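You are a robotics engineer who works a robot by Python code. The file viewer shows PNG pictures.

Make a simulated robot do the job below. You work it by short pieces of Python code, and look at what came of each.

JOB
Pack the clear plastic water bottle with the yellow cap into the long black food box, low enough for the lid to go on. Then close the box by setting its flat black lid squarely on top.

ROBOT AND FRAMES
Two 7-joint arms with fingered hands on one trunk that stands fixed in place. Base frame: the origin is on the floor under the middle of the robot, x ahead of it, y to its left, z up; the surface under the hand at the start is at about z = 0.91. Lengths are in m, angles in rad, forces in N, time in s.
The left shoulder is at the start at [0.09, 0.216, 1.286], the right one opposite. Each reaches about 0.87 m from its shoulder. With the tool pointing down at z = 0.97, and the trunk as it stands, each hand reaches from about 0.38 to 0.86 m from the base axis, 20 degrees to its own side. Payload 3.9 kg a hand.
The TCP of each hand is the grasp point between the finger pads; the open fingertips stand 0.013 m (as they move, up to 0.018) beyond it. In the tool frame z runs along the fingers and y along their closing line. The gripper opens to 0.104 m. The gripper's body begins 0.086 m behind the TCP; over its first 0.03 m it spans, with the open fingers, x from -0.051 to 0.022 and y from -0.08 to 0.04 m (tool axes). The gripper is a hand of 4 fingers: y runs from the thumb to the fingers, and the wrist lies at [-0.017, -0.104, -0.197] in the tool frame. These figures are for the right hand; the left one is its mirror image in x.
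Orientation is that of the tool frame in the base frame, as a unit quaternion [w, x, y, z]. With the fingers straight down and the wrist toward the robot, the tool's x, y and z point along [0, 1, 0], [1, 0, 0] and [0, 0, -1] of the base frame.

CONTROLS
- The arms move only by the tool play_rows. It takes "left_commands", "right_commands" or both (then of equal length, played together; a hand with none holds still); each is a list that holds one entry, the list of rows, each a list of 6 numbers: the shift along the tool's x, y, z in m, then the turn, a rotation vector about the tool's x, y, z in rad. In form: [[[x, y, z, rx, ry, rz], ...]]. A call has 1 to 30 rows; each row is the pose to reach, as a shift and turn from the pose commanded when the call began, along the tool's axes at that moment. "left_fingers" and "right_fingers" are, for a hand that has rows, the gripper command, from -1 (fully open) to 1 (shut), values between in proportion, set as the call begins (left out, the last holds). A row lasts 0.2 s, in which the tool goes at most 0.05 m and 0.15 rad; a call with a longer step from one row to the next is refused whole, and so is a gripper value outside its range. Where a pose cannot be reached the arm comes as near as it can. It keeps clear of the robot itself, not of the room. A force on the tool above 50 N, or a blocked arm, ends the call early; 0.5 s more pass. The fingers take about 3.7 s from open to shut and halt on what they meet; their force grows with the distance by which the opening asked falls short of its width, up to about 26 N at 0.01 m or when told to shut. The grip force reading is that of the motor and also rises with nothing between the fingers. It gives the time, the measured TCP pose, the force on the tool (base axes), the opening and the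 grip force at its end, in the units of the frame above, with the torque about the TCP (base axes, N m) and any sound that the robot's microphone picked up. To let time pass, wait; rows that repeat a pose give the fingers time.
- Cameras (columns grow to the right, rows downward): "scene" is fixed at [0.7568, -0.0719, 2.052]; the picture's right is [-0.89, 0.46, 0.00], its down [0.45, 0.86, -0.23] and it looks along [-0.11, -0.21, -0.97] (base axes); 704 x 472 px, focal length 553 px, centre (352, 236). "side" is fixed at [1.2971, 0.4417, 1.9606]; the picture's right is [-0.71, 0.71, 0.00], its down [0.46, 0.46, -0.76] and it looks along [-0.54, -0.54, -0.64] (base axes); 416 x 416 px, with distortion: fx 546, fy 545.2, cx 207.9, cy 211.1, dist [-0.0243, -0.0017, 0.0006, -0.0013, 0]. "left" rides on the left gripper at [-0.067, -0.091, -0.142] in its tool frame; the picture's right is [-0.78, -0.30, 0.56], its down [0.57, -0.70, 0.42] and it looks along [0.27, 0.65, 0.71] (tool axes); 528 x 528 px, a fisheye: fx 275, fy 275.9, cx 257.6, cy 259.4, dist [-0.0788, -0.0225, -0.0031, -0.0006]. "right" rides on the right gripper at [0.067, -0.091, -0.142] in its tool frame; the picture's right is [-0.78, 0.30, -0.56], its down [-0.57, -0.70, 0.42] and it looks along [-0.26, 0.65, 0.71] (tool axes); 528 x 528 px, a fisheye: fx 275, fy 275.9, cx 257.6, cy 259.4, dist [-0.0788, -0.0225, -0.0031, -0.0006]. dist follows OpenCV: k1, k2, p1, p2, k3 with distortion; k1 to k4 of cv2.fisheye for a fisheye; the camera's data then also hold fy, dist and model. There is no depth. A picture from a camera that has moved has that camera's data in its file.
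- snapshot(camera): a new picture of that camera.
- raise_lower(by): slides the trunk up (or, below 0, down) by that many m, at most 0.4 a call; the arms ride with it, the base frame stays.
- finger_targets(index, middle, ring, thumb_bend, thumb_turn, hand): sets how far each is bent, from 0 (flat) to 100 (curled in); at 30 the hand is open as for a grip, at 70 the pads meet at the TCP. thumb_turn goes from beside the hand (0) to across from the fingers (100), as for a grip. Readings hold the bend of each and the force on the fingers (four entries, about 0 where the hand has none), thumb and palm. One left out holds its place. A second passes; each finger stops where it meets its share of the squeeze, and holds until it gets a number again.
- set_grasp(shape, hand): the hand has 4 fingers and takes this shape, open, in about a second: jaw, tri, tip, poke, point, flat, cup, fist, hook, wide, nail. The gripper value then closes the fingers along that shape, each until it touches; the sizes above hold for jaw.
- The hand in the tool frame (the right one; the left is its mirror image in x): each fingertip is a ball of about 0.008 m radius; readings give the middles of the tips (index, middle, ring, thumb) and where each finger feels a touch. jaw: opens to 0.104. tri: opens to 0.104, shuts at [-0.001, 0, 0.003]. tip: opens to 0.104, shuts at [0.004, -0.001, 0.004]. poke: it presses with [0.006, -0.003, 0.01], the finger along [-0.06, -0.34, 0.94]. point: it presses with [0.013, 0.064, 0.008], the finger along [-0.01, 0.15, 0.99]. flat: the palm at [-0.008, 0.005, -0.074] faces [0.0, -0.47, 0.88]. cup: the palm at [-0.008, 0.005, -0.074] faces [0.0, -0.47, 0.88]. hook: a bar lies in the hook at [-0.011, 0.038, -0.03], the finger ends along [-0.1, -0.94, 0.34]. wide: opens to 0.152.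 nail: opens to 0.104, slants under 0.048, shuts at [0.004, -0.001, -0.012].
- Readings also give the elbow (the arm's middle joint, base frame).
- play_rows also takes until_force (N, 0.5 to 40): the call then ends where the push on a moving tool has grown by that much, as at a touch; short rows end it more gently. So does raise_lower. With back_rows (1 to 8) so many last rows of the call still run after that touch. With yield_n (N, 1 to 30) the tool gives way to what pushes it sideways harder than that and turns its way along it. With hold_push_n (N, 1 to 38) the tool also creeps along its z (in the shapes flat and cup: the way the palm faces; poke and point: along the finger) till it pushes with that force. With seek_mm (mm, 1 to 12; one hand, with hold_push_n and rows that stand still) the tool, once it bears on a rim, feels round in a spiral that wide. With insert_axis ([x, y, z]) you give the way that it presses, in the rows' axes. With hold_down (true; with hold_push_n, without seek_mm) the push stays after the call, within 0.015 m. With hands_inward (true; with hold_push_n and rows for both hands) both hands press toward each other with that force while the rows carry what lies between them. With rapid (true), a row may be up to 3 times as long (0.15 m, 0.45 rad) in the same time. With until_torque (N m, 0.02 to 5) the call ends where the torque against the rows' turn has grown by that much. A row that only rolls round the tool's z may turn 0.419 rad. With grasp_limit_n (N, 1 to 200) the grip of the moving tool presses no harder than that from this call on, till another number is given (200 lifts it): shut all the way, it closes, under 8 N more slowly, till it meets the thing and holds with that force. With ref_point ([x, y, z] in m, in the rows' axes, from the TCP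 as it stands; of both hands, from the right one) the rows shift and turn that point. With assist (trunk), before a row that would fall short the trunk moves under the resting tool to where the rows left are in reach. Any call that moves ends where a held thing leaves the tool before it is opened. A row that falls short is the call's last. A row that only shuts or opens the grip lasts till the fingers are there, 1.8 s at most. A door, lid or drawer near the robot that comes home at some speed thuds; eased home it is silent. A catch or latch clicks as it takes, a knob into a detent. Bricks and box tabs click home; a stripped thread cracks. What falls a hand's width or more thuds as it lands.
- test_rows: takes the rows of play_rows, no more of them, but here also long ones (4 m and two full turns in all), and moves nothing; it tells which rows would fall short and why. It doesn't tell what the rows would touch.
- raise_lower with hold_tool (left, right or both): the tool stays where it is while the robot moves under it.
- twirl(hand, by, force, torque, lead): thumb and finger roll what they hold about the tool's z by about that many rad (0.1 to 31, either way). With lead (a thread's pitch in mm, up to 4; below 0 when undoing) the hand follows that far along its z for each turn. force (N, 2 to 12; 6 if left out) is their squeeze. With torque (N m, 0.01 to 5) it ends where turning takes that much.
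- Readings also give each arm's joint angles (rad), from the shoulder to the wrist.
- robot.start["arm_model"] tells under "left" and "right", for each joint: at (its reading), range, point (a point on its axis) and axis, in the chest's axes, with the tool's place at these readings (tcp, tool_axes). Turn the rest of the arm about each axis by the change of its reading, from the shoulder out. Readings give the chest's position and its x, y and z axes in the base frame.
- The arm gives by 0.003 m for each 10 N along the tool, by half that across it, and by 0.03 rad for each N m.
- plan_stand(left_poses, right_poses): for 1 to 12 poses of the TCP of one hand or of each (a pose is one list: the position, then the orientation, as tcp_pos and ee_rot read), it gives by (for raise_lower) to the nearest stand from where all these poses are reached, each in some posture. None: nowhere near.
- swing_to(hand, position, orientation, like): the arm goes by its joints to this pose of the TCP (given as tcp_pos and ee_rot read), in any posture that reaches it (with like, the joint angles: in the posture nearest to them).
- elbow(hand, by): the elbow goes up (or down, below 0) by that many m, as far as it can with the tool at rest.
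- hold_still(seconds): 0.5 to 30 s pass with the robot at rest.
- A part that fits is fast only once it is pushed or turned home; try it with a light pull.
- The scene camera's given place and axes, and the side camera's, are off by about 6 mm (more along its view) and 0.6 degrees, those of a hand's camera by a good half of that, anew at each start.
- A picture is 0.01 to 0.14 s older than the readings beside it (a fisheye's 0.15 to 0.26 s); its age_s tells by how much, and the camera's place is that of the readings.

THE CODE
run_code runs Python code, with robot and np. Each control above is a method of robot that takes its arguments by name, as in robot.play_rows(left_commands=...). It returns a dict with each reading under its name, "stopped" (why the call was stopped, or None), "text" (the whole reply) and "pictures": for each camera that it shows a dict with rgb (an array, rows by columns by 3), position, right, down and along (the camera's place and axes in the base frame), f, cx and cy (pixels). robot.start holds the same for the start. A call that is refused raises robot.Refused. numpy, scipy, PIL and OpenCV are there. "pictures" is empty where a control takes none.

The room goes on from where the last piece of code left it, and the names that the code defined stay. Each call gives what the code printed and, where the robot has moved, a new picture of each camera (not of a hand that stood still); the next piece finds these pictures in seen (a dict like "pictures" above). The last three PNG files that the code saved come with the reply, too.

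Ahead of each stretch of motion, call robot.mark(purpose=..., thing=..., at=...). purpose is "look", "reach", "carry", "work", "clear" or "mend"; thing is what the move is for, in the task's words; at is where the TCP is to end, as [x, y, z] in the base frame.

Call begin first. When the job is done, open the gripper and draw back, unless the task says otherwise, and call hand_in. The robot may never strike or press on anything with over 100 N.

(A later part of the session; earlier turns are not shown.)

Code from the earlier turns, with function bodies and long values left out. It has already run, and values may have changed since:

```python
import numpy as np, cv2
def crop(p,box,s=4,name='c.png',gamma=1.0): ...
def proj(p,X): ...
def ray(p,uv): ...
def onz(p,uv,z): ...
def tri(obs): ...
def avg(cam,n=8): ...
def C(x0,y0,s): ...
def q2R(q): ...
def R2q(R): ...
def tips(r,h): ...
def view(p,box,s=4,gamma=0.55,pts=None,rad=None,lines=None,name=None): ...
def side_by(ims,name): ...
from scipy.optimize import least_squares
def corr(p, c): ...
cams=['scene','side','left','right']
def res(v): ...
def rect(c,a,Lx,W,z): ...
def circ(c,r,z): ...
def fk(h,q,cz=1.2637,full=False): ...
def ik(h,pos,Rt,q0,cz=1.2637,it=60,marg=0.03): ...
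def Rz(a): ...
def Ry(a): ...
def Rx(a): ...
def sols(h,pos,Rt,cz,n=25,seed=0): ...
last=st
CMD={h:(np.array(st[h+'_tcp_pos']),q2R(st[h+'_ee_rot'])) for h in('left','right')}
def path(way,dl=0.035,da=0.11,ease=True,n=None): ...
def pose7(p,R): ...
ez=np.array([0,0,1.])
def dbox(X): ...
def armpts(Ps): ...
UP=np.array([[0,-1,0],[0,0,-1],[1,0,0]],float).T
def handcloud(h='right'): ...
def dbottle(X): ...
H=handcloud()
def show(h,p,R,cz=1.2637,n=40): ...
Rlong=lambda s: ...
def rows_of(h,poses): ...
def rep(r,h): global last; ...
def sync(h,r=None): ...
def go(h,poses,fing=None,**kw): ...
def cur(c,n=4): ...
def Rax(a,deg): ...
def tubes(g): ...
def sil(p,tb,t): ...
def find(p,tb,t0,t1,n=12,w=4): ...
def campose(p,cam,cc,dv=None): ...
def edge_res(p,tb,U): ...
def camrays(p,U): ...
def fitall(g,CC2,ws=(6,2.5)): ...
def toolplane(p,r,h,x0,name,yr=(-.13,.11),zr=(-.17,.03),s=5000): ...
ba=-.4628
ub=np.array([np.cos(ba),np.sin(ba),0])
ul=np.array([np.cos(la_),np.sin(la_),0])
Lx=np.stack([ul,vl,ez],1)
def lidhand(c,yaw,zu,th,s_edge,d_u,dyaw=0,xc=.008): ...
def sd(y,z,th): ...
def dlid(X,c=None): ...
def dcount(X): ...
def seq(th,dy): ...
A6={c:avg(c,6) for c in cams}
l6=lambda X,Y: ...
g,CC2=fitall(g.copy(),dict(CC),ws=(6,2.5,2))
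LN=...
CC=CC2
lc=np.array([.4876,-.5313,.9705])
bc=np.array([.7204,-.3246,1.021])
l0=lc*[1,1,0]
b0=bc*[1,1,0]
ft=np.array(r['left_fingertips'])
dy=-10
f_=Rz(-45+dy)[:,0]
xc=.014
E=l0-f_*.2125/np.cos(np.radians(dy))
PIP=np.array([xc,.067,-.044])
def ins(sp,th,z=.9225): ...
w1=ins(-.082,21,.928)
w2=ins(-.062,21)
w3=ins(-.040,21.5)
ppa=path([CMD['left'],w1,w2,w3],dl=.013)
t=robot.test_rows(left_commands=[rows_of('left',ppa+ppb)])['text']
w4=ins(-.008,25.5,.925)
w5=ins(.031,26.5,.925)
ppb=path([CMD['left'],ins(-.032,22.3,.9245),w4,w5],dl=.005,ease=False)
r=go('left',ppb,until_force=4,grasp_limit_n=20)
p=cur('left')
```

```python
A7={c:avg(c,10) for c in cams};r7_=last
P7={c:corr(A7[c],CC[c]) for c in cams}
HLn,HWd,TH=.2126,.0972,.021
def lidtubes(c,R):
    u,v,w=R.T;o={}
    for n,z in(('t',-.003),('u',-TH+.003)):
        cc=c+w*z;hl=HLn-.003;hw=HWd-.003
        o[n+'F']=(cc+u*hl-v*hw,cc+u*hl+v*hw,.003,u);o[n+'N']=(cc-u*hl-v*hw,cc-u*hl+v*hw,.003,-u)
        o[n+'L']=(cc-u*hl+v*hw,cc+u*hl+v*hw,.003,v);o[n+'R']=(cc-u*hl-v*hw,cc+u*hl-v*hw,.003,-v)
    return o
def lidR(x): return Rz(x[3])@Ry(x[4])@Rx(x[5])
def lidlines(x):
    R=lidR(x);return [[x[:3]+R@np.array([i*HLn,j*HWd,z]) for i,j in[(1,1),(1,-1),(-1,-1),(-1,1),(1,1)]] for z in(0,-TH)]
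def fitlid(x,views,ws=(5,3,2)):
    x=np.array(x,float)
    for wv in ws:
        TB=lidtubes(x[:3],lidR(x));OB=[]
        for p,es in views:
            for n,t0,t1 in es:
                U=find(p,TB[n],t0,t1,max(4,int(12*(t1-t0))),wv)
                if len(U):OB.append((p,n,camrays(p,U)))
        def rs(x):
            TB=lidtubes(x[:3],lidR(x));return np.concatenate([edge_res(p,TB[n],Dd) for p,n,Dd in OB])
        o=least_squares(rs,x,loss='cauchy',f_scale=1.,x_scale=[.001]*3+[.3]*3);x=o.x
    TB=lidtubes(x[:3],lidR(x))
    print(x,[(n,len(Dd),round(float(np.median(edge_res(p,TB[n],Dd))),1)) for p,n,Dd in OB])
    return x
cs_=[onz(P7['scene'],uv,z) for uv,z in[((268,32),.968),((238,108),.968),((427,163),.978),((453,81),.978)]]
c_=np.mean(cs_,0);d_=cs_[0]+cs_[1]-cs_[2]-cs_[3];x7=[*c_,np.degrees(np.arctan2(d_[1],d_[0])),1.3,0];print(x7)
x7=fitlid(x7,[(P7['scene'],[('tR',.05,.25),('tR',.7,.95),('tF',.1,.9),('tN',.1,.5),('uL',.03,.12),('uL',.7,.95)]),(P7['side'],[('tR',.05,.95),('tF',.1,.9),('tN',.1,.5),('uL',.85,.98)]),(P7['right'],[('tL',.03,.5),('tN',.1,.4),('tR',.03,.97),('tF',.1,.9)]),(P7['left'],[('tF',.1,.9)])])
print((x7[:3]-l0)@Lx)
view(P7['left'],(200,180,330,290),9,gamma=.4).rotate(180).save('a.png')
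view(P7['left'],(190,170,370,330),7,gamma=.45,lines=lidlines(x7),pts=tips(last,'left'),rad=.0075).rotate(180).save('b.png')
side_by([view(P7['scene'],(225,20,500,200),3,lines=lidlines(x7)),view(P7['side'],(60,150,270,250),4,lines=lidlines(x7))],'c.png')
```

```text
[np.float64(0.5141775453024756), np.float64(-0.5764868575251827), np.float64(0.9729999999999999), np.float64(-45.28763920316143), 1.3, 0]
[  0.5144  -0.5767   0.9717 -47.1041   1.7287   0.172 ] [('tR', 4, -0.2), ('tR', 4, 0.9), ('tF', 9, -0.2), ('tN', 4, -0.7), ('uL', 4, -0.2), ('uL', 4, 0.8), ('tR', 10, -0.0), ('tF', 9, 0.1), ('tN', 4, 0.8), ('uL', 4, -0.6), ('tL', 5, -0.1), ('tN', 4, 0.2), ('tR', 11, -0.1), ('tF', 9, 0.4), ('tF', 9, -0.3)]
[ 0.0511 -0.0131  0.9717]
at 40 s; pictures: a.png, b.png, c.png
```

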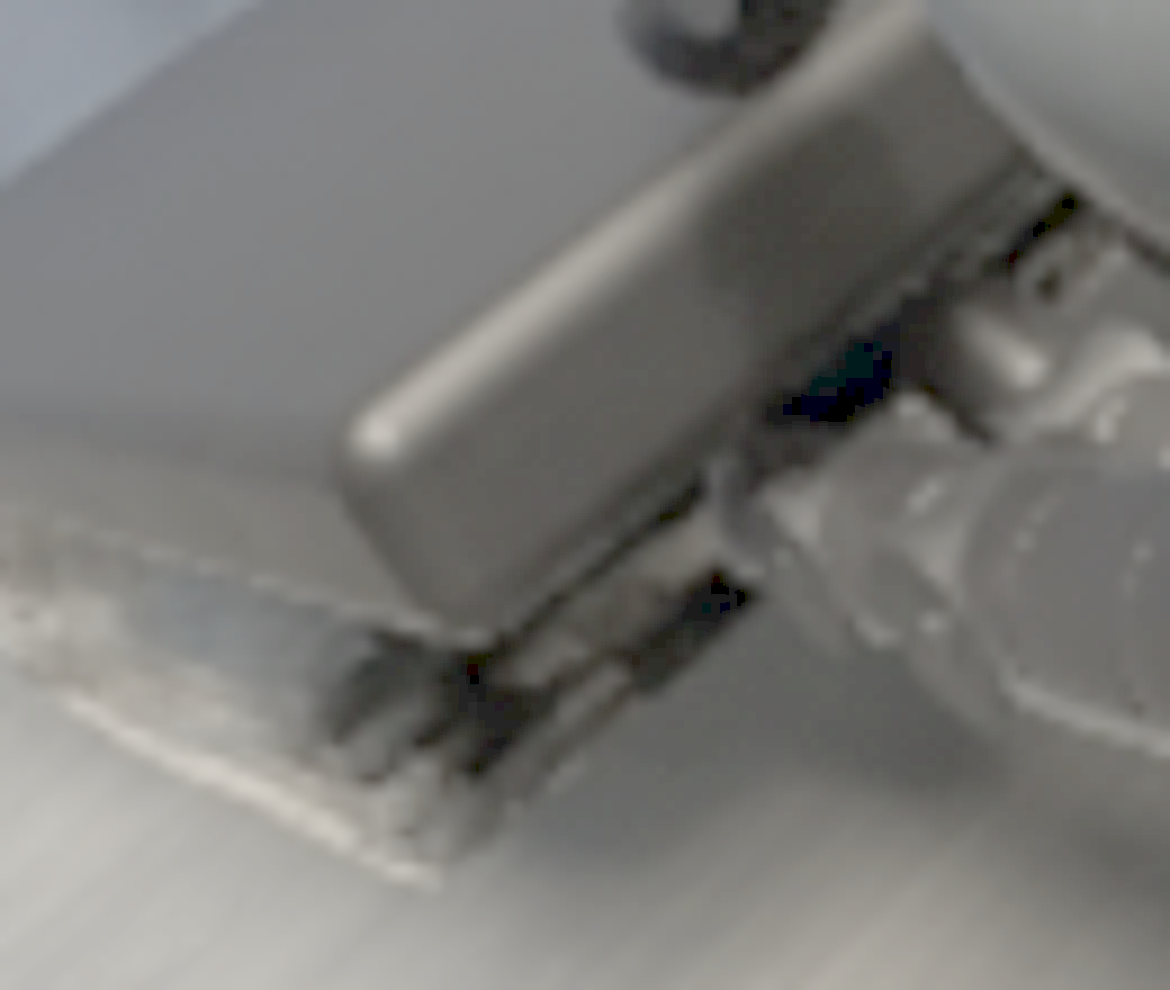

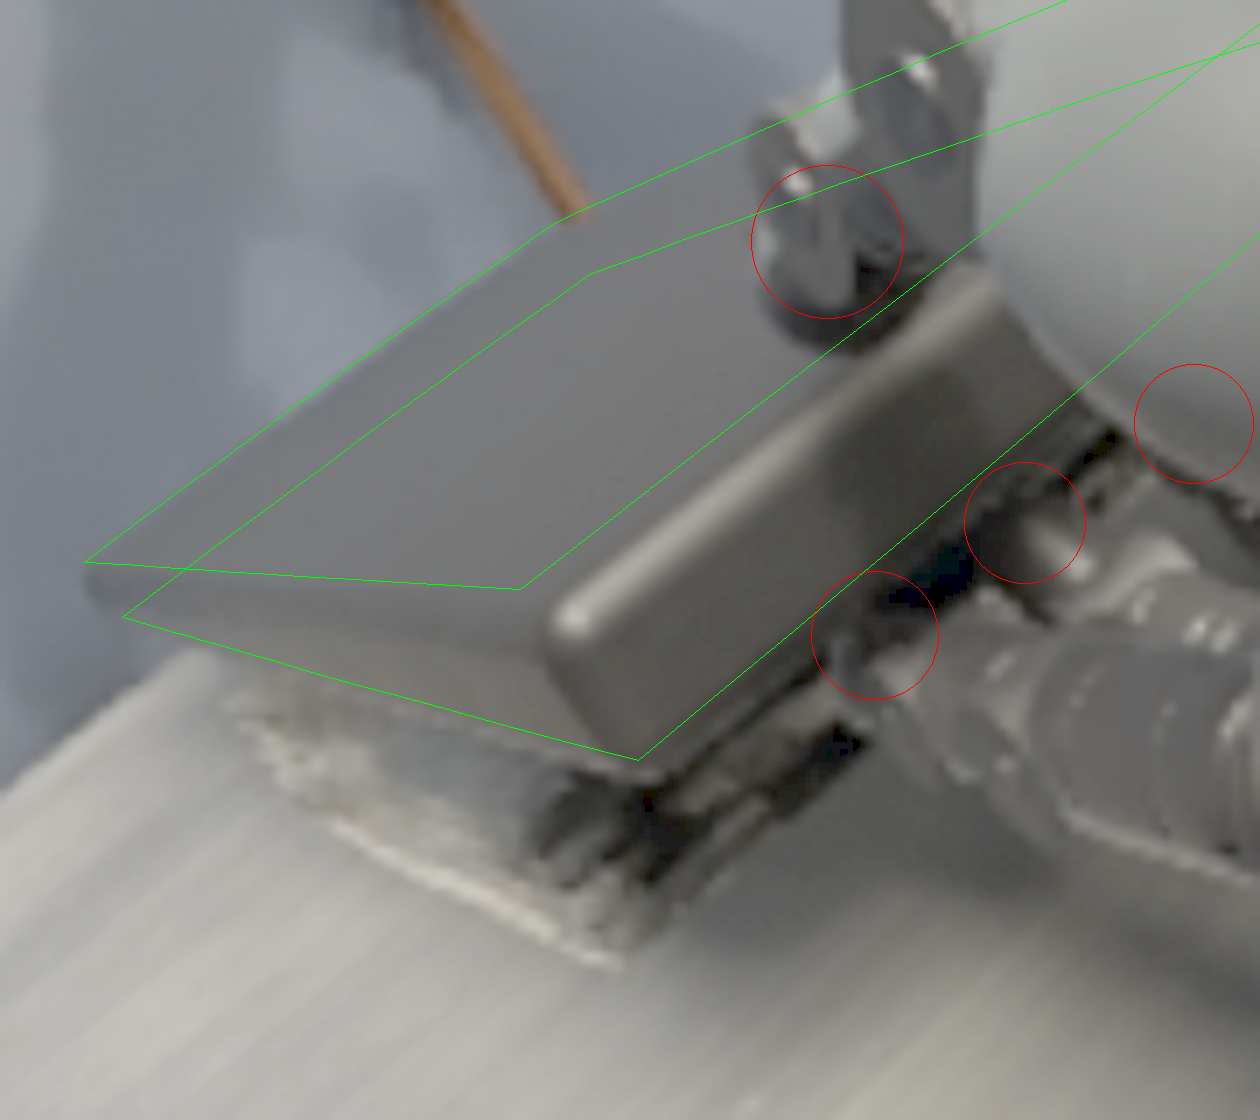

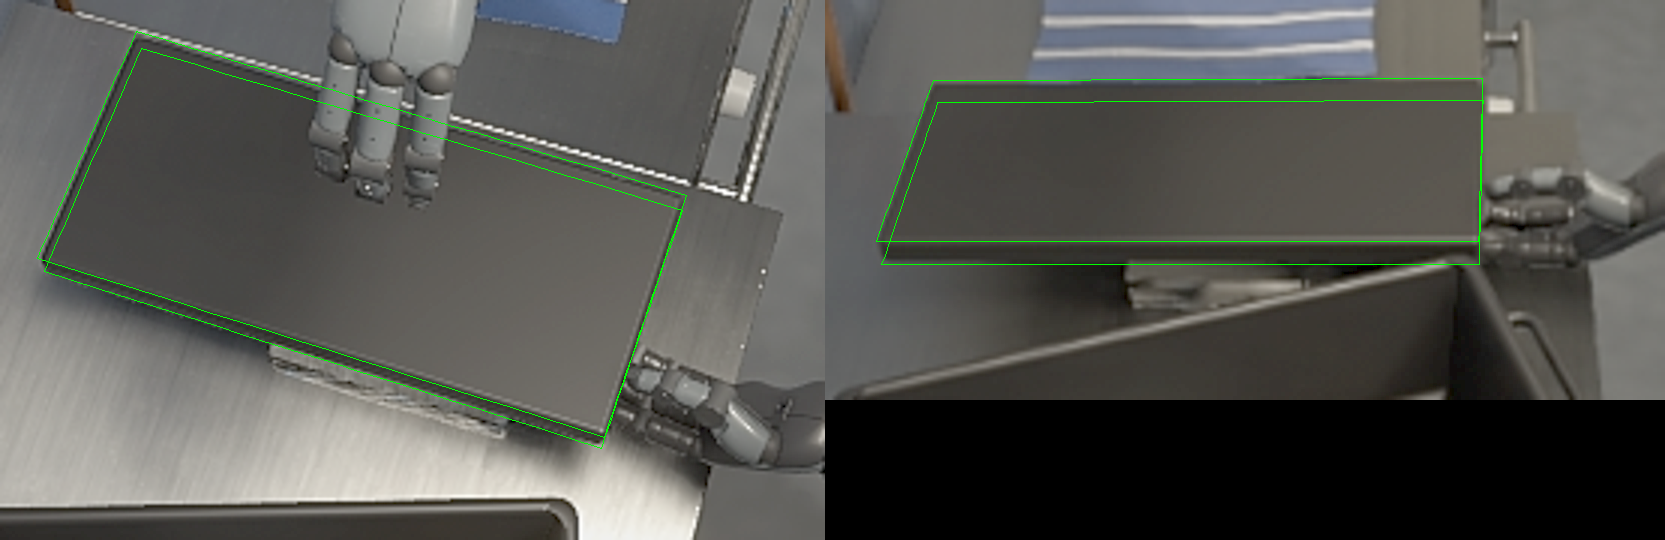

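```python
r=robot.snapshot(camera='side');print([k for k in r.keys()])
if 'left_ft_force' in r:
    rs=[robot.snapshot(camera='side') for _ in range(40)]
    for k in('left_ft_force','left_ft_torque','left_finger forces','right_ft_force'):
        a=np.array([x[k] for x in rs]);print(k,a.mean(0),a.std(0))
else:
    r=robot.hold_still(seconds=1.5);rep(r,'both')
print([(onz(P7['scene'],C(225,20,3)(*uv),z)-l0)@Lx for uv,z in[((271,364),.91),((503,439),.91),((272,346),.944),((507,424),.944)]])
view(P7['scene'],(300,120,460,185),9,gamma=.5,name='a.png')
```

```text
['stopped', 'text', 'taken', 'pictures']
stopped: None
time_s: 41.4
left_tcp_pos: [0.3981, -0.3787, 1.0046]
left_ee_rot: [-0.258, 0.158, -0.504, 0.809]
left_ft_force: [-0.1, -0.3, 0.2]
left_mean force: [0.02, 0.07, -0.88]
left_ft_torque: [0.07, 0.02, 0.0]
left_width: 0.0434
left_grip_force: 0.8
left_shape: fingers
left_bend: [21.0, 22.0, 22.0, 82.0, 100.0]
left_finger forces: [0.7, 0.3, 0.1, 0.0, 0.0, 0.0]
left_fingertips: [[-0.0136, 0.0703, -0.0032], [0.0111, 0.0731, 0.002], [0.0359, 0.0707, -0.0038], [-0.0051, 0.0129, -0.0068]]
left_touch: [[-0.0134, 0.065, 0.0018], -, -, -]
left_joint angles: [1.038, -0.112, -1.758, 1.271, -0.658, -0.799, -1.204]
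left_elbow: [0.3049, 0.1233, 1.0992]
right_tcp_pos: [0.5219, -0.4812, 1.2696]
right_ee_rot: [0.0, 0.384, 0.923, 0.002]
right_ft_force: [0.6, -0.4, 0.8]
right_mean force: [0.04, -0.01, -0.03]
right_ft_torque: [-0.02, 0.0, 0.0]
right_width: 0.0781
right_grip_force: 0.0
right_shape: jaw
right_bend: [40.0, 41.0, 41.0, 39.0, 99.0]
right_finger forces: [0.0, 0.1, 0.0, 0.0, 0.1, 0.0]
right_fingertips: [[0.0112, 0.0463, 0.0043], [-0.0106, 0.0461, 0.0042], [-0.0337, 0.0463, 0.0], [0.0004, -0.0476, 0.0029]]
right_joint angles: [0.916, 1.717, -0.653, 1.114, -0.922, 1.532, 2.138]
right_elbow: [0.1504, -0.4968, 1.3308]
trunk travel left (down, up): [-0.712, 0.228]
chest position: [0.0004, -0.0004, 1.2597]
chest axes: [[1.0, 0.0, -0.0002], [0.0, 1.0, 0.0003], [0.0002, -0.0003, 1.0]]
[array([0.0925, 0.0824, 0.91  ]), array([-0.0885,  0.088 ,  0.91  ]), array([0.0894, 0.082 , 0.944 ]), array([-0.0894,  0.0891,  0.944 ])]
at 41 s; pictures: scene, side, a.png
```

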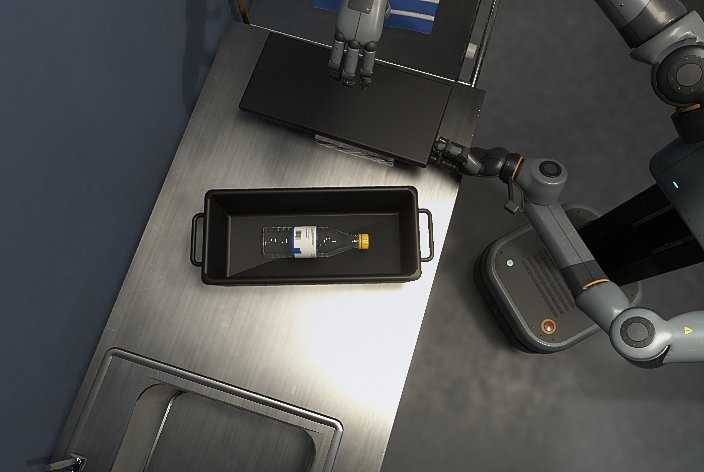

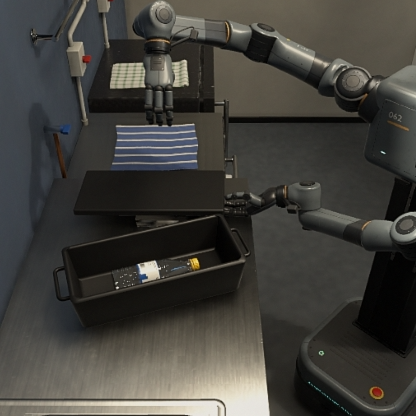

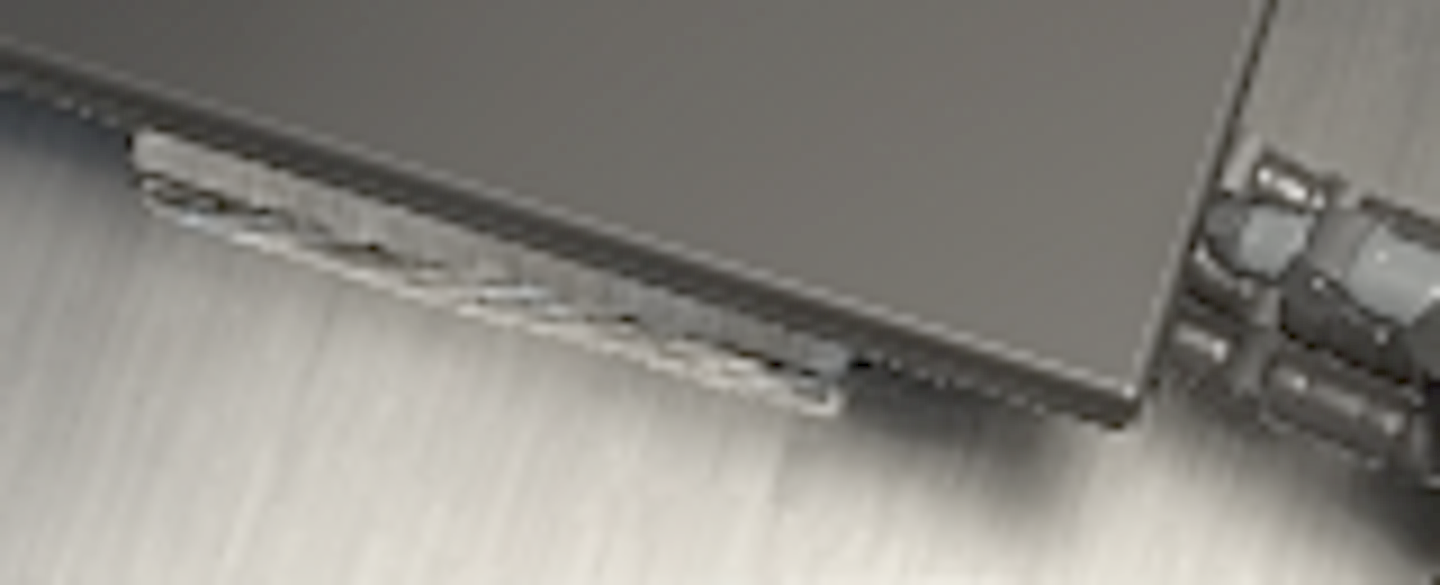

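```python
sync('right')
DOWN=np.array([[0,1,0],[1,0,0],[0,0,-1]],float).T
xl=x7.copy();xl[:2]-=ul[:2]*.0015;xl[4]=1.
Tl=(xl[:3].copy(),Rz(xl[3]))     # lid frame (top centre, level)
def hookpose(T,phi,du,dz,tip=np.array([-.011,.035,-.011]),v=-.035,dyaw=0):
    R=T[1]@Rz(dyaw)@Ry(-phi)@DOWN
    return T[0]+T[1]@np.array([HLn+du,v,-TH+dz])-R@tip,R
def rel(T,P): return T[1].T@(P[0]-T[0]),T[1].T@P[1]
def app(T,Q): return T[0]+T[1]@Q[0],T[1]@Q[1]
Tl2=(Tl[0]-Tl[1][:,0]*.013,Tl[1])
Tb=lambda oh,dz:(b0-ub*oh+ez*(1.021+TH+dz),Rz(np.degrees(ba)))
for phi in(5,12,20,28):
    a=hookpose(Tl,phi,.02,.08);b=hookpose(Tl,phi,.02,-.008);c=hookpose(Tl2,phi,-.005,-.008)
    Qr=rel(Tl2,c);Ql=rel(Tl2,CMD['left'])
    Ts=[(Tl2[0]+ez*.11,Tl2[1]),Tb(.075,.04),Tb(.075,0)]
    wr=[a,b,c]+[app(T,Qr) for T in Ts]+[hookpose(Tb(.075,0),phi,.015,-.008),hookpose(Tb(.075,0),phi,.015,.05)]
    wl=[CMD['left']]*3+[app(T,Ql) for T in Ts];wl+=[wl[-1]]*2
    print(phi,[l[:260] for l in robot.test_rows(right_commands=[rows_of('right',wr)],left_commands=[rows_of('left',wl)])['text'].split('\n') if 'fingertips' not in l])
```

```text
5 ['right hand would fall short: row 1, 2, 3, 4, 5, 6, 7, 8 (row 1: joint 3, 7 at its end (1 is at the shoulder); short by 0.01 m and 0.052 rad; another posture of the arm reaches the last pose; with assist the robot looks for a place from which the rows are in re']
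12 ['right hand would fall short: row 1, 2, 3, 4, 5, 6, 7, 8 (row 1: joint 3, 7 at its end (1 is at the shoulder); short by 0.021 m and 0.105 rad; another posture of the arm reaches the last pose; with assist the robot looks for a place from which the rows are in r']
20 ['right hand would fall short: row 1, 2, 3, 4, 5, 6, 7, 8 (row 1: joint 5, 7 at its end (1 is at the shoulder); short by 0.023 m and 0.105 rad; another posture of the arm reaches the last pose; with assist the robot looks for a place from which the rows are in r']
28 ['every row is in reach']
at 41 s; pictures: scene, side
```

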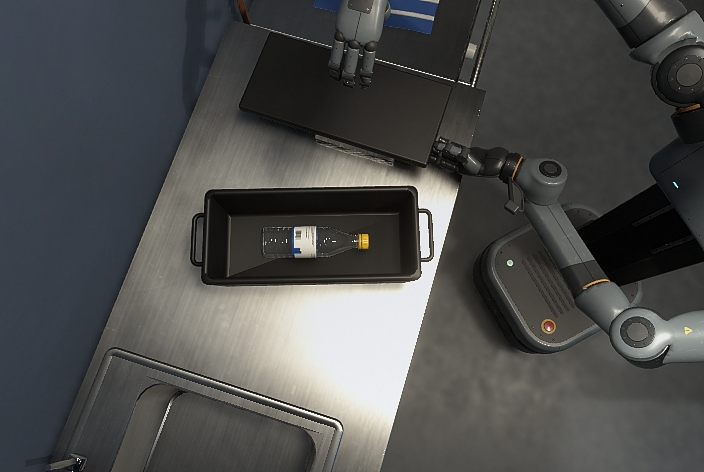

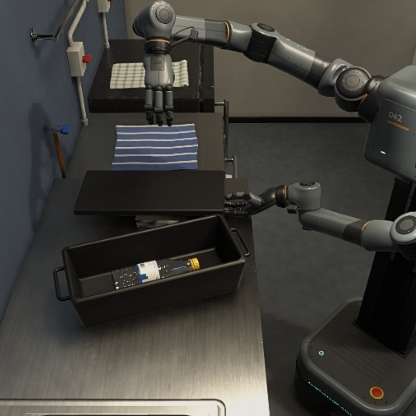

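```python
for phi in(15,22):
    a=hookpose(Tl,phi,.02,.10);b=hookpose(Tl,phi,.02,-.008);c=hookpose(Tb(.075,0),phi,.015,-.008)
    for n,P_ in(('above',a),('pick',b),('place',c)):
        print(phi,n,P_[0]);show('right',*P_,cz=1.26,n=18)
```

```text
15 above [ 0.633  -0.7397  1.031 ]
    [ 0.71  1.35 -0.88  0.98  0.84 -0.67  1.02] [ 0.2  -0.48  1.23] [ 0.52 -0.64  1.19] 0.32
    [ 0.57  1.   -0.08  0.89  0.42 -0.87  0.63] [ 0.23 -0.45  1.15] [ 0.52 -0.64  1.19] 0.28
    [ 0.68  0.77  0.35  0.82  0.08 -0.91  0.36] [ 0.26 -0.41  1.13] [ 0.52 -0.64  1.19] 0.231
    [ 0.8   0.65  0.66  0.77 -0.17 -0.89  0.18] [ 0.29 -0.38  1.14] [ 0.52 -0.64  1.19] 0.203
    [ 1.18  0.54  1.5   0.65 -0.89 -0.71 -0.17] [ 0.34 -0.34  1.2 ] [ 0.52 -0.64  1.19] 0.2
    [ 1.48  0.68  2.35  0.6  -1.77 -0.44 -0.26] [ 0.35 -0.35  1.27] [ 0.52 -0.64  1.19] 0.26
    [ 1.06  1.4  -1.43  0.61 -1.53  0.5  -2.69] [ 0.23 -0.48  1.27] [ 0.52 -0.64  1.19] 0.32
    [ 0.6   1.01  0.32  0.7  -2.71  0.84 -2.97] [ 0.23 -0.46  1.17] [ 0.52 -0.64  1.19] 0.315
    [0.87 0.59 1.28 0.89 2.81 0.89 2.79] [ 0.3  -0.37  1.14] [ 0.52 -0.64  1.19] 0.219
    [1.04 0.51 1.59 0.95 2.59 0.82 2.58] [ 0.33 -0.35  1.16] [ 0.52 -0.64  1.19] 0.2
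    [1.3  0.52 2.01 0.99 2.33 0.66 2.29] [ 0.35 -0.33  1.22] [ 0.52 -0.64  1.19] 0.214
    [1.58 0.7  2.54 1.02 2.05 0.38 1.92] [ 0.35 -0.35  1.3 ] [ 0.52 -0.64  1.19] 0.269
15 pick [ 0.633  -0.7397  0.923 ]
    [ 0.76  1.17 -1.22  0.72  0.8  -0.42  1.23] [ 0.23 -0.46  1.19] [ 0.52 -0.64  1.09] 0.283
    [ 0.64  0.82 -0.02  0.57  0.25 -0.6   0.6 ] [ 0.26 -0.41  1.13] [ 0.52 -0.64  1.09] 0.232
    [ 0.74  0.69  0.43  0.48 -0.07 -0.59  0.37] [ 0.28 -0.39  1.13] [ 0.52 -0.64  1.09] 0.201
    [ 1.    0.64  1.45  0.31 -0.93 -0.45  0.09] [ 0.31 -0.38  1.17] [ 0.52 -0.64  1.09] 0.18
    [ 1.13  0.69  2.29  0.27 -1.8  -0.34  0.07] [ 0.31 -0.38  1.19] [ 0.52 -0.64  1.09] 0.195
    [ 1.15  1.13 -2.52  0.51  0.03  0.12  2.97] [ 0.27 -0.44  1.23] [ 0.52 -0.64  1.09] 0.283
    [ 0.88  1.12 -1.4   0.28 -1.26  0.33 -2.94] [ 0.26 -0.44  1.19] [ 0.52 -0.64  1.09] 0.283
    [ 0.71  1.02 -0.23  0.3  -2.28  0.47 -2.97] [ 0.25 -0.44  1.18] [ 0.52 -0.64  1.09] 0.283
    [0.82 0.6  1.45 0.61 2.78 0.58 2.72] [ 0.28 -0.38  1.13] [ 0.52 -0.64  1.09] 0.214
    [0.91 0.57 1.69 0.65 2.64 0.55 2.57] [ 0.3  -0.37  1.14] [ 0.52 -0.64  1.09] 0.2
    [1.06 0.57 2.06 0.7  2.45 0.47 2.32] [ 0.32 -0.36  1.16] [ 0.52 -0.64  1.09] 0.19
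    [1.23 0.66 2.54 0.73 2.27 0.32 1.96] [ 0.33 -0.37  1.2 ] [ 0.52 -0.64  1.09] 0.202
15 place [ 0.8185 -0.4004  0.9933]
    [ 0.98  0.72 -0.86  0.85  0.43 -0.82  1.04] [ 0.33 -0.35  1.17] [ 0.68 -0.35  1.16] 0.091
    [ 1.01  0.2   0.42  0.64 -0.45 -0.79  0.45] [ 0.35 -0.24  1.14] [ 0.68 -0.35  1.16] 0.091
    [ 1.23  0.06  1.2   0.56 -1.06 -0.63  0.25] [ 0.36 -0.21  1.18] [ 0.68 -0.35  1.16] 0.091
    [ 1.5   0.1   2.18  0.55 -1.97 -0.39  0.23] [ 0.38 -0.2   1.23] [ 0.68 -0.35  1.16] 0.091
    [ 1.5   0.79 -2.11  0.54 -1.42  0.45 -2.33] [ 0.36 -0.34  1.28] [ 0.68 -0.35  1.16] 0.091
    [ 0.97  0.65 -0.24  0.67 -2.83  0.82 -2.65] [ 0.33 -0.35  1.17] [ 0.68 -0.35  1.16] 0.091
    [1.06 0.1  1.11 0.89 2.55 0.77 2.97] [ 0.35 -0.23  1.14] [ 0.68 -0.35  1.16] 0.091
    [1.43 0.01 1.97 0.96 2.15 0.49 2.52] [ 0.37 -0.18  1.21] [ 0.68 -0.35  1.16] 0.091
    [1.65 0.15 2.53 0.98 1.96 0.25 2.2 ] [ 0.38 -0.19  1.27] [ 0.68 -0.35  1.16] 0.091
22 above [ 0.6348 -0.7416  1.0274]
    [ 0.67  1.4  -1.    1.05  0.59 -0.55  1.36] [ 0.19 -0.49  1.23] [ 0.51 -0.63  1.17] 0.306
    [ 0.48  0.95 -0.    0.96  0.24 -0.77  0.73] [ 0.21 -0.45  1.13] [ 0.51 -0.63  1.17] 0.274
    [ 0.61  0.69  0.43  0.91 -0.04 -0.79  0.39] [ 0.25 -0.4   1.11] [ 0.51 -0.63  1.17] 0.219
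    [ 0.67  0.62  0.58  0.89 -0.14 -0.79  0.28] [ 0.27 -0.38  1.11] [ 0.51 -0.63  1.17] 0.201
    [ 1.15  0.46  1.52  0.79 -0.78 -0.61 -0.29] [ 0.35 -0.32  1.19] [ 0.51 -0.63  1.17] 0.179
    [ 1.5   0.63  2.31  0.72 -1.43 -0.33 -0.57] [ 0.35 -0.34  1.28] [ 0.51 -0.63  1.17] 0.254
    [ 1.06  1.45 -1.45  0.74 -1.85  0.4  -2.35] [ 0.22 -0.48  1.28] [ 0.51 -0.63  1.17] 0.306
    [ 0.49  0.97  0.36  0.83 -2.77  0.75 -2.89] [ 0.21 -0.46  1.14] [ 0.51 -0.63  1.17] 0.306
    [0.92 0.45 1.47 1.01 2.82 0.73 2.57] [ 0.31 -0.34  1.13] [ 0.51 -0.63  1.17] 0.188
    [1.21 0.43 1.94 1.05 2.63 0.6  2.16] [ 0.35 -0.32  1.19] [ 0.51 -0.63  1.17] 0.183
    [1.45 0.54 2.36 1.06 2.55 0.43 1.74] [ 0.36 -0.32  1.25] [ 0.51 -0.63  1.17] 0.217
    [1.54 0.62 2.54 1.05 2.57 0.34 1.5 ] [ 0.36 -0.33  1.28] [ 0.51 -0.63  1.17] 0.237
22 pick [ 0.6348 -0.7416  0.9194]
    [ 0.69  1.18 -1.22  0.73  0.36 -0.35  1.68] [ 0.22 -0.46  1.18] [ 0.51 -0.63  1.06] 0.274
    [ 0.59  0.69  0.27  0.6  -0.09 -0.48  0.62] [ 0.25 -0.4   1.1 ] [ 0.51 -0.63  1.06] 0.215
    [ 0.62  0.65  0.39  0.59 -0.16 -0.48  0.53] [ 0.26 -0.39  1.1 ] [ 0.51 -0.63  1.06] 0.204
    [ 0.66  0.61  0.54  0.57 -0.24 -0.47  0.44] [ 0.27 -0.38  1.11] [ 0.51 -0.63  1.06] 0.192
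    [ 0.99  0.53  1.54  0.47 -0.86 -0.34 -0.08] [ 0.32 -0.36  1.15] [ 0.51 -0.63  1.06] 0.158
    [ 1.17  0.64  2.32  0.41 -1.54 -0.18 -0.25] [ 0.33 -0.37  1.19] [ 0.51 -0.63  1.06] 0.184
    [ 0.91  1.18 -1.48  0.42 -1.7   0.21 -2.42] [ 0.25 -0.45  1.21] [ 0.51 -0.63  1.06] 0.274
    [ 0.54  0.86  0.39  0.55 -2.83  0.46 -2.97] [ 0.23 -0.43  1.13] [ 0.51 -0.63  1.06] 0.273
    [0.97 0.49 1.95 0.72 2.83 0.38 2.13] [ 0.31 -0.35  1.13] [ 0.51 -0.63  1.06] 0.17
    [1.08 0.52 2.22 0.72 2.82 0.32 1.84] [ 0.32 -0.34  1.16] [ 0.51 -0.63  1.06] 0.165
    [1.16 0.57 2.45 0.71 2.83 0.26 1.56] [ 0.33 -0.35  1.18] [ 0.51 -0.63  1.06] 0.169
22 place [ 0.8209 -0.4016  0.9897]
    [ 0.93  0.76 -0.93  0.91  0.25 -0.75  1.25] [ 0.31 -0.37  1.16] [ 0.66 -0.34  1.13] 0.073
    [ 0.9   0.19  0.32  0.74 -0.49 -0.7   0.56] [ 0.33 -0.25  1.11] [ 0.66 -0.34  1.13] 0.07
    [ 1.13 -0.    1.08  0.68 -0.99 -0.53  0.27] [ 0.35 -0.19  1.15] [ 0.66 -0.34  1.13] 0.073
    [ 1.49  0.03  2.16  0.66 -1.9  -0.23  0.18] [ 0.37 -0.18  1.22] [ 0.66 -0.34  1.13] 0.073
    [ 1.57  0.77 -2.27  0.65 -1.75  0.38 -1.86] [ 0.36 -0.33  1.29] [ 0.66 -0.34  1.13] 0.073
    [ 0.93  0.73 -0.45  0.78 -2.83  0.74 -2.42] [ 0.32 -0.37  1.17] [ 0.66 -0.34  1.13] 0.073
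    [0.96 0.06 1.01 0.96 2.66 0.66 2.97] [ 0.33 -0.22  1.11] [ 0.66 -0.34  1.13] 0.073
    [ 1.35 -0.07  1.9   1.01  2.47  0.39  2.33] [ 0.36 -0.17  1.19] [ 0.66 -0.34  1.13] 0.073
    [ 1.48 -0.02  2.2   1.    2.51  0.28  2.03] [ 0.37 -0.16  1.22] [ 0.66 -0.34  1.13] 0.073
    [1.6  0.07 2.54 0.93 2.79 0.12 1.45] [ 0.38 -0.17  1.25] [ 0.66 -0.34  1.13] 0.073
at 41 s; pictures: none, as the robot has not moved
```

```python
phi=18
a=hookpose(Tl,phi,.025,.10)
robot.mark(purpose='reach',thing='flat black lid (far end)',at=[float(x) for x in hookpose(Tl,phi,-.005,-.008)[0]])
r=robot.set_grasp(shape='hook',hand='right');rep(r,'right')
qa,e=ik('right',*a,[0.7,1.3,-0.9,1.0,0.6,-0.6,1.25],1.26);print(qa,e)
q0=np.array(last['right_joint angles'])
for s_ in np.linspace(0,1,9):
    p,R=fk('right',q0+(qa-q0)*s_,1.26);X=p+H[:,:3]@R.T
    print(p.round(3),(dlid(X-ul*.05)-H[:,3]).min().round(3))
```

```text
stopped: None
time_s: 43.0
right_tcp_pos: [0.5219, -0.4811, 1.2696]
right_ee_rot: [0.0, 0.384, 0.923, 0.002]
right_ft_force: [0.3, -0.3, 0.7]
right_ft_torque: [0.01, -0.02, 0.03]
right_width: 0.0404
right_grip_force: 0.0
right_shape: hook
right_bend: [59.0, 51.0, 54.0, 36.0, 12.0]
right_finger forces: [0.0, 0.0, 0.0, 0.1, 0.0, 0.1]
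right_fingertips: [[0.0096, 0.0343, -0.0163], [-0.0113, 0.0386, -0.0081], [-0.0334, 0.0352, -0.013], [0.0495, 0.0492, -0.0419]]
right_joint angles: [0.916, 1.717, -0.653, 1.114, -0.922, 1.532, 2.138]
right_elbow: [0.1504, -0.4968, 1.3308]
trunk travel left (down, up): [-0.712, 0.228]
chest position: [0.0004, -0.0003, 1.2597]
chest axes: [[1.0, 0.0, -0.0001], [0.0, 1.0, 0.0002], [0.0001, -0.0002, 1.0]]
[ 0.7024  1.3506 -0.9188  0.9793  0.7529 -0.613   1.1174] 0.00010042410367639134
[ 0.521 -0.482  1.27 ] 0.284
[ 0.583 -0.469  1.282] 0.279
[ 0.639 -0.476  1.299] 0.283
[ 0.684 -0.507  1.31 ] 0.284
[ 0.716 -0.559  1.302] 0.271
[ 0.73  -0.622  1.269] 0.236
[ 0.722 -0.682  1.207] 0.179
[ 0.691 -0.727  1.123] 0.105
[ 0.637 -0.744  1.029] 0.025
at 43 s; pictures: scene, right, side
```

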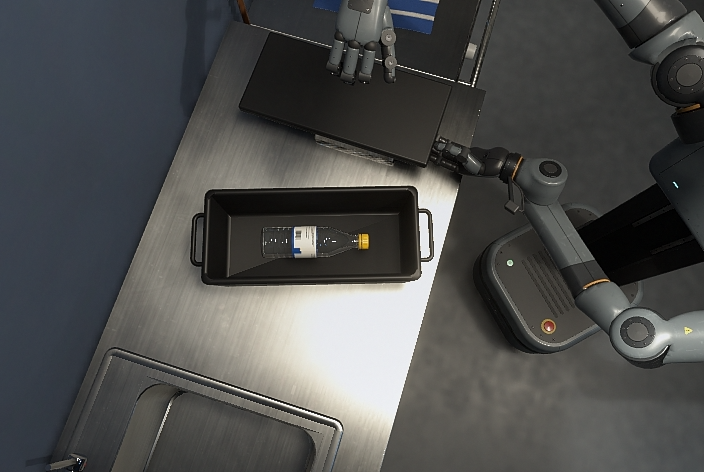

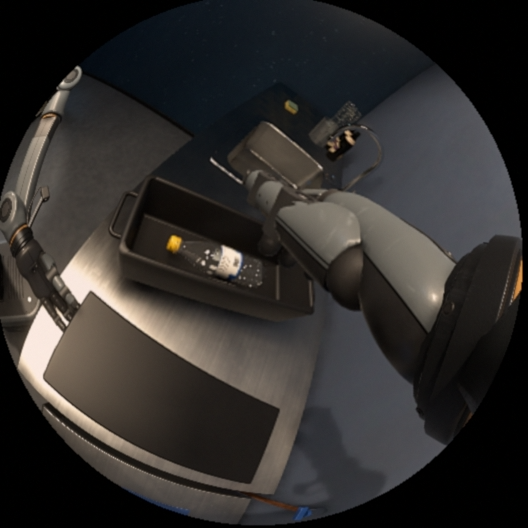

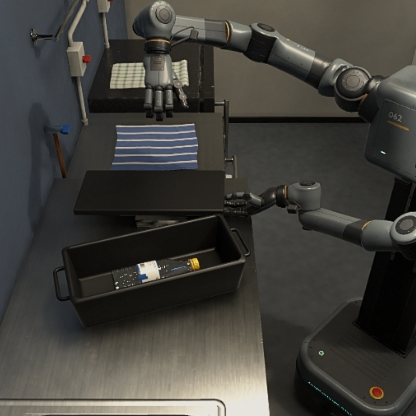

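```python
P6={c:corr(A6[c],CC[c]) for c in cams}
for o_ in([(P6['left'],(341,405)),(P7['left'],(333,414)),(P7['side'],(32,34))],[(P6['left'],(251,432)),(P7['left'],(246,439))]):
    X,e=tri(o_);print(X,e,(1.549-(X[0]-X[1]))/2**.5)
for uv in((333,414),(246,439),(218,390)):
    o_,d_=ray(P7['left'],uv);t_=(1.56-(o_[0]-o_[1]))/(d_[0]-d_[1]);print('on wall',o_+d_*t_)
HK=np.array([[x,y,z,.012] for x in(.011,-.011,-.034) for y,z in[(.036,-.012),(.056,-.02),(.064,-.048),(.031,-.082)]]+[[.05,.05,-.045,.01],[.035,.01,-.075,.014]]+H[20:].tolist())
for du,dz,ph in[(.025,.10,18),(-.04,.16,18),(-.08,.2,25),(-.05,.2,30)]:
    a=hookpose(Tl,ph,du,dz)
    qa,e=ik('right',*a,[0.7,1.5,-0.9,1.3,0.4,-0.6,1.4],1.26)
    out=[]
    for s_ in np.linspace(0,1,21):
        p,R=fk('right',q0+(qa-q0)*s_,1.26);X=p+HK[:,:3]@R.T;d_=a[0]-CMD['right'][0];d_/=np.linalg.norm(d_)
        out.append([((1.549-(X[:,0]-X[:,1]))/2**.5-HK[:,3]).min(),(dlid(X-ul*.05)-HK[:,3]).min(),-np.linalg.norm(np.cross(p-CMD['right'][0],d_))])
    print(du,dz,ph,qa.round(2),round(e,4),np.min(out,0))
```

```text
[ 0.5871 -0.9699  1.348 ] [0.0164, 0.0159, 0.002] -0.005681235940954533
[ 0.2948 -1.2367  1.3297] [0.0055, 0.0055] 0.012353253571356642
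on wall [ 0.576  -0.984   1.3452]
on wall [ 0.2981 -1.2619  1.3401]
on wall [ 0.3192 -1.2408  1.0993]
0.025 0.1 18 [ 0.75  1.38 -1.02  0.99  0.78 -0.59  1.16] 0.0001 [ 0.0403  0.0713 -0.1886]
-0.04 0.16 18 [ 0.59  1.71 -0.92  1.47  0.76 -0.72  1.38] 0.0 [ 0.1033  0.1279 -0.1745]
-0.08 0.2 25 [ 0.42  1.92 -0.86  1.72  0.55 -0.71  1.72] 0.0001 [ 0.1518  0.1681 -0.1428]
-0.05 0.2 30 [ 0.41  1.8  -0.83  1.58  0.39 -0.69  1.75] 0.0 [ 0.1291  0.1681 -0.1426]
at 43 s; pictures: none, as the robot has not moved
```

```python
a=hookpose(Tl,28,-.04,.18)
qa,e=ik('right',*a,[0.7,1.6,-1.0,1.4,0.5,-0.6,1.6],1.26);print(qa,e)
r=robot.finger_targets(thumb_bend=10,thumb_turn=0,hand='right');print(r['right_bend'],r['right_fingertips'])
r=robot.swing_to(hand='right',position=[float(x) for x in a[0]],orientation=R2q(a[1]),like=[float(x) for x in qa]);rep(r,'both')
sync('right')
print(CMD['right'][0]-a[0])
```

```text
[ 0.57    1.762  -1.0096  1.524   0.4168 -0.6604  1.7255] 9.235171390709824e-05
[59.0, 53.0, 58.0, 35.0, 0.0] [[0.0096, 0.0343, -0.0163], [-0.0114, 0.0374, -0.0093], [-0.0329, 0.0317, -0.0154], [0.1055, -0.0162, -0.0732]]
stopped: None
time_s: 47.5
left_tcp_pos: [0.3981, -0.3785, 1.0046]
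left_ee_rot: [-0.258, 0.158, -0.504, 0.809]
left_ft_force: [-0.4, -0.4, -0.9]
left_ft_torque: [0.04, 0.03, 0.0]
left_width: 0.0438
left_grip_force: 0.3
left_shape: fingers
left_bend: [21.0, 22.0, 22.0, 82.0, 100.0]
left_finger forces: [0.2, 0.5, 0.0, 0.0, 0.0, 0.0]
left_fingertips: [[-0.0138, 0.0711, -0.0035], [0.0117, 0.0721, 0.0006], [0.0359, 0.0707, -0.0038], [-0.0051, 0.0129, -0.0068]]
left_touch: [-, [0.0107, 0.0682, 0.0061], -, -]
left_joint angles: [1.038, -0.112, -1.758, 1.269, -0.658, -0.799, -1.204]
left_elbow: [0.3033, 0.1222, 1.0977]
right_tcp_pos: [0.5946, -0.6992, 1.1033]
right_ee_rot: [0.223, 0.903, 0.355, 0.087]
right_ft_force: [-0.3, -0.8, -0.3]
right_ft_torque: [0.0, -0.02, 0.0]
right_width: 0.1277
right_grip_force: 0.1
right_shape: fingers
right_bend: [59.0, 53.0, 58.0, 0.0, 0.0]
right_finger forces: [0.0, 0.1, 0.0, 0.0, 0.0, 0.1]
right_fingertips: [[0.0096, 0.0343, -0.0163], [-0.0114, 0.0374, -0.0093], [-0.0331, 0.031, -0.0146], [0.1074, -0.0432, -0.0874]]
right_joint angles: [0.571, 1.765, -1.011, 1.525, 0.424, -0.658, 1.721]
right_elbow: [0.1234, -0.5064, 1.3088]
trunk travel left (down, up): [-0.712, 0.228]
chest position: [0.0003, -0.0003, 1.2603]
chest axes: [[1.0, -0.0001, -0.0001], [0.0001, 1.0, 0.0003], [0.0001, -0.0003, 1.0]]
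[-0.0012  0.0004 -0.0012]
at 47 s; pictures: scene, right, side
```

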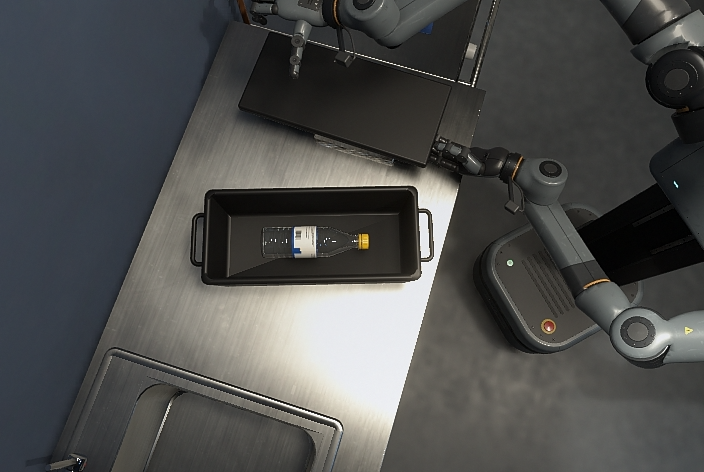

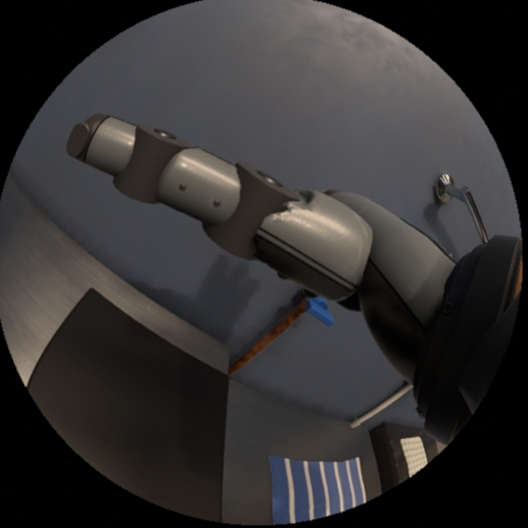

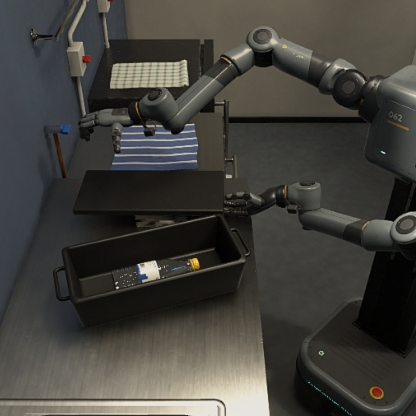

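```python
A8={c:avg(c,8) for c in cams};r8_=last
P8={c:corr(A8[c],CC[c]) for c in cams}
x8=fitlid(x7,[(P8['scene'],[('tR',.05,.35),('tF',.1,.9),('tN',.1,.5),('uL',.03,.12),('uL',.7,.95)]),(P8['side'],[('tR',.05,.95),('tF',.1,.9),('tN',.1,.5),('uL',.85,.98)]),(P8['right'],[('tL',.72,.97),('tR',.7,.97),('tF',.1,.9)]),(P8['left'],[('tF',.1,.9)])])
print((x8[:3]-l0)@Lx)
R8=lidR(x8);print('left tips in lid frame',(tips(last,'left')-x8[:3])@R8+[HLn,0,0])
view(P8['left'],(190,170,370,330),6,gamma=.45,lines=lidlines(x8),pts=tips(last,'left'),rad=.0075).rotate(180).save('a.png')
view(P8['right'],(0,250,360,528),3,gamma=.5,lines=lidlines(x8),name='b.png')
toolplane(P8['side'],last,'right',.011,'c.png')
```

```text
[  0.5132  -0.5786   0.9753 -45.95     2.7484   1.1344] [('tR', 4, 0.7), ('tF', 9, 0.5), ('tN', 4, 0.0), ('uL', 4, -0.2), ('uL', 4, 0.1), ('tR', 9, -0.6), ('tF', 9, 0.6), ('tN', 4, 0.2), ('uL', 4, -0.6), ('tL', 4, 0.4), ('tR', 4, 0.7), ('tF', 9, -0.7), ('tF', 9, 0.2)]
[ 0.0516 -0.0154  0.9753]
left tips in lid frame [[ 0.0208  0.0651 -0.0466]
 [ 0.0209  0.0392 -0.0452]
 [ 0.0127  0.016  -0.046 ]
 [-0.0113  0.0616  0.0027]]
at 47 s; pictures: a.png, b.png, c.png
```

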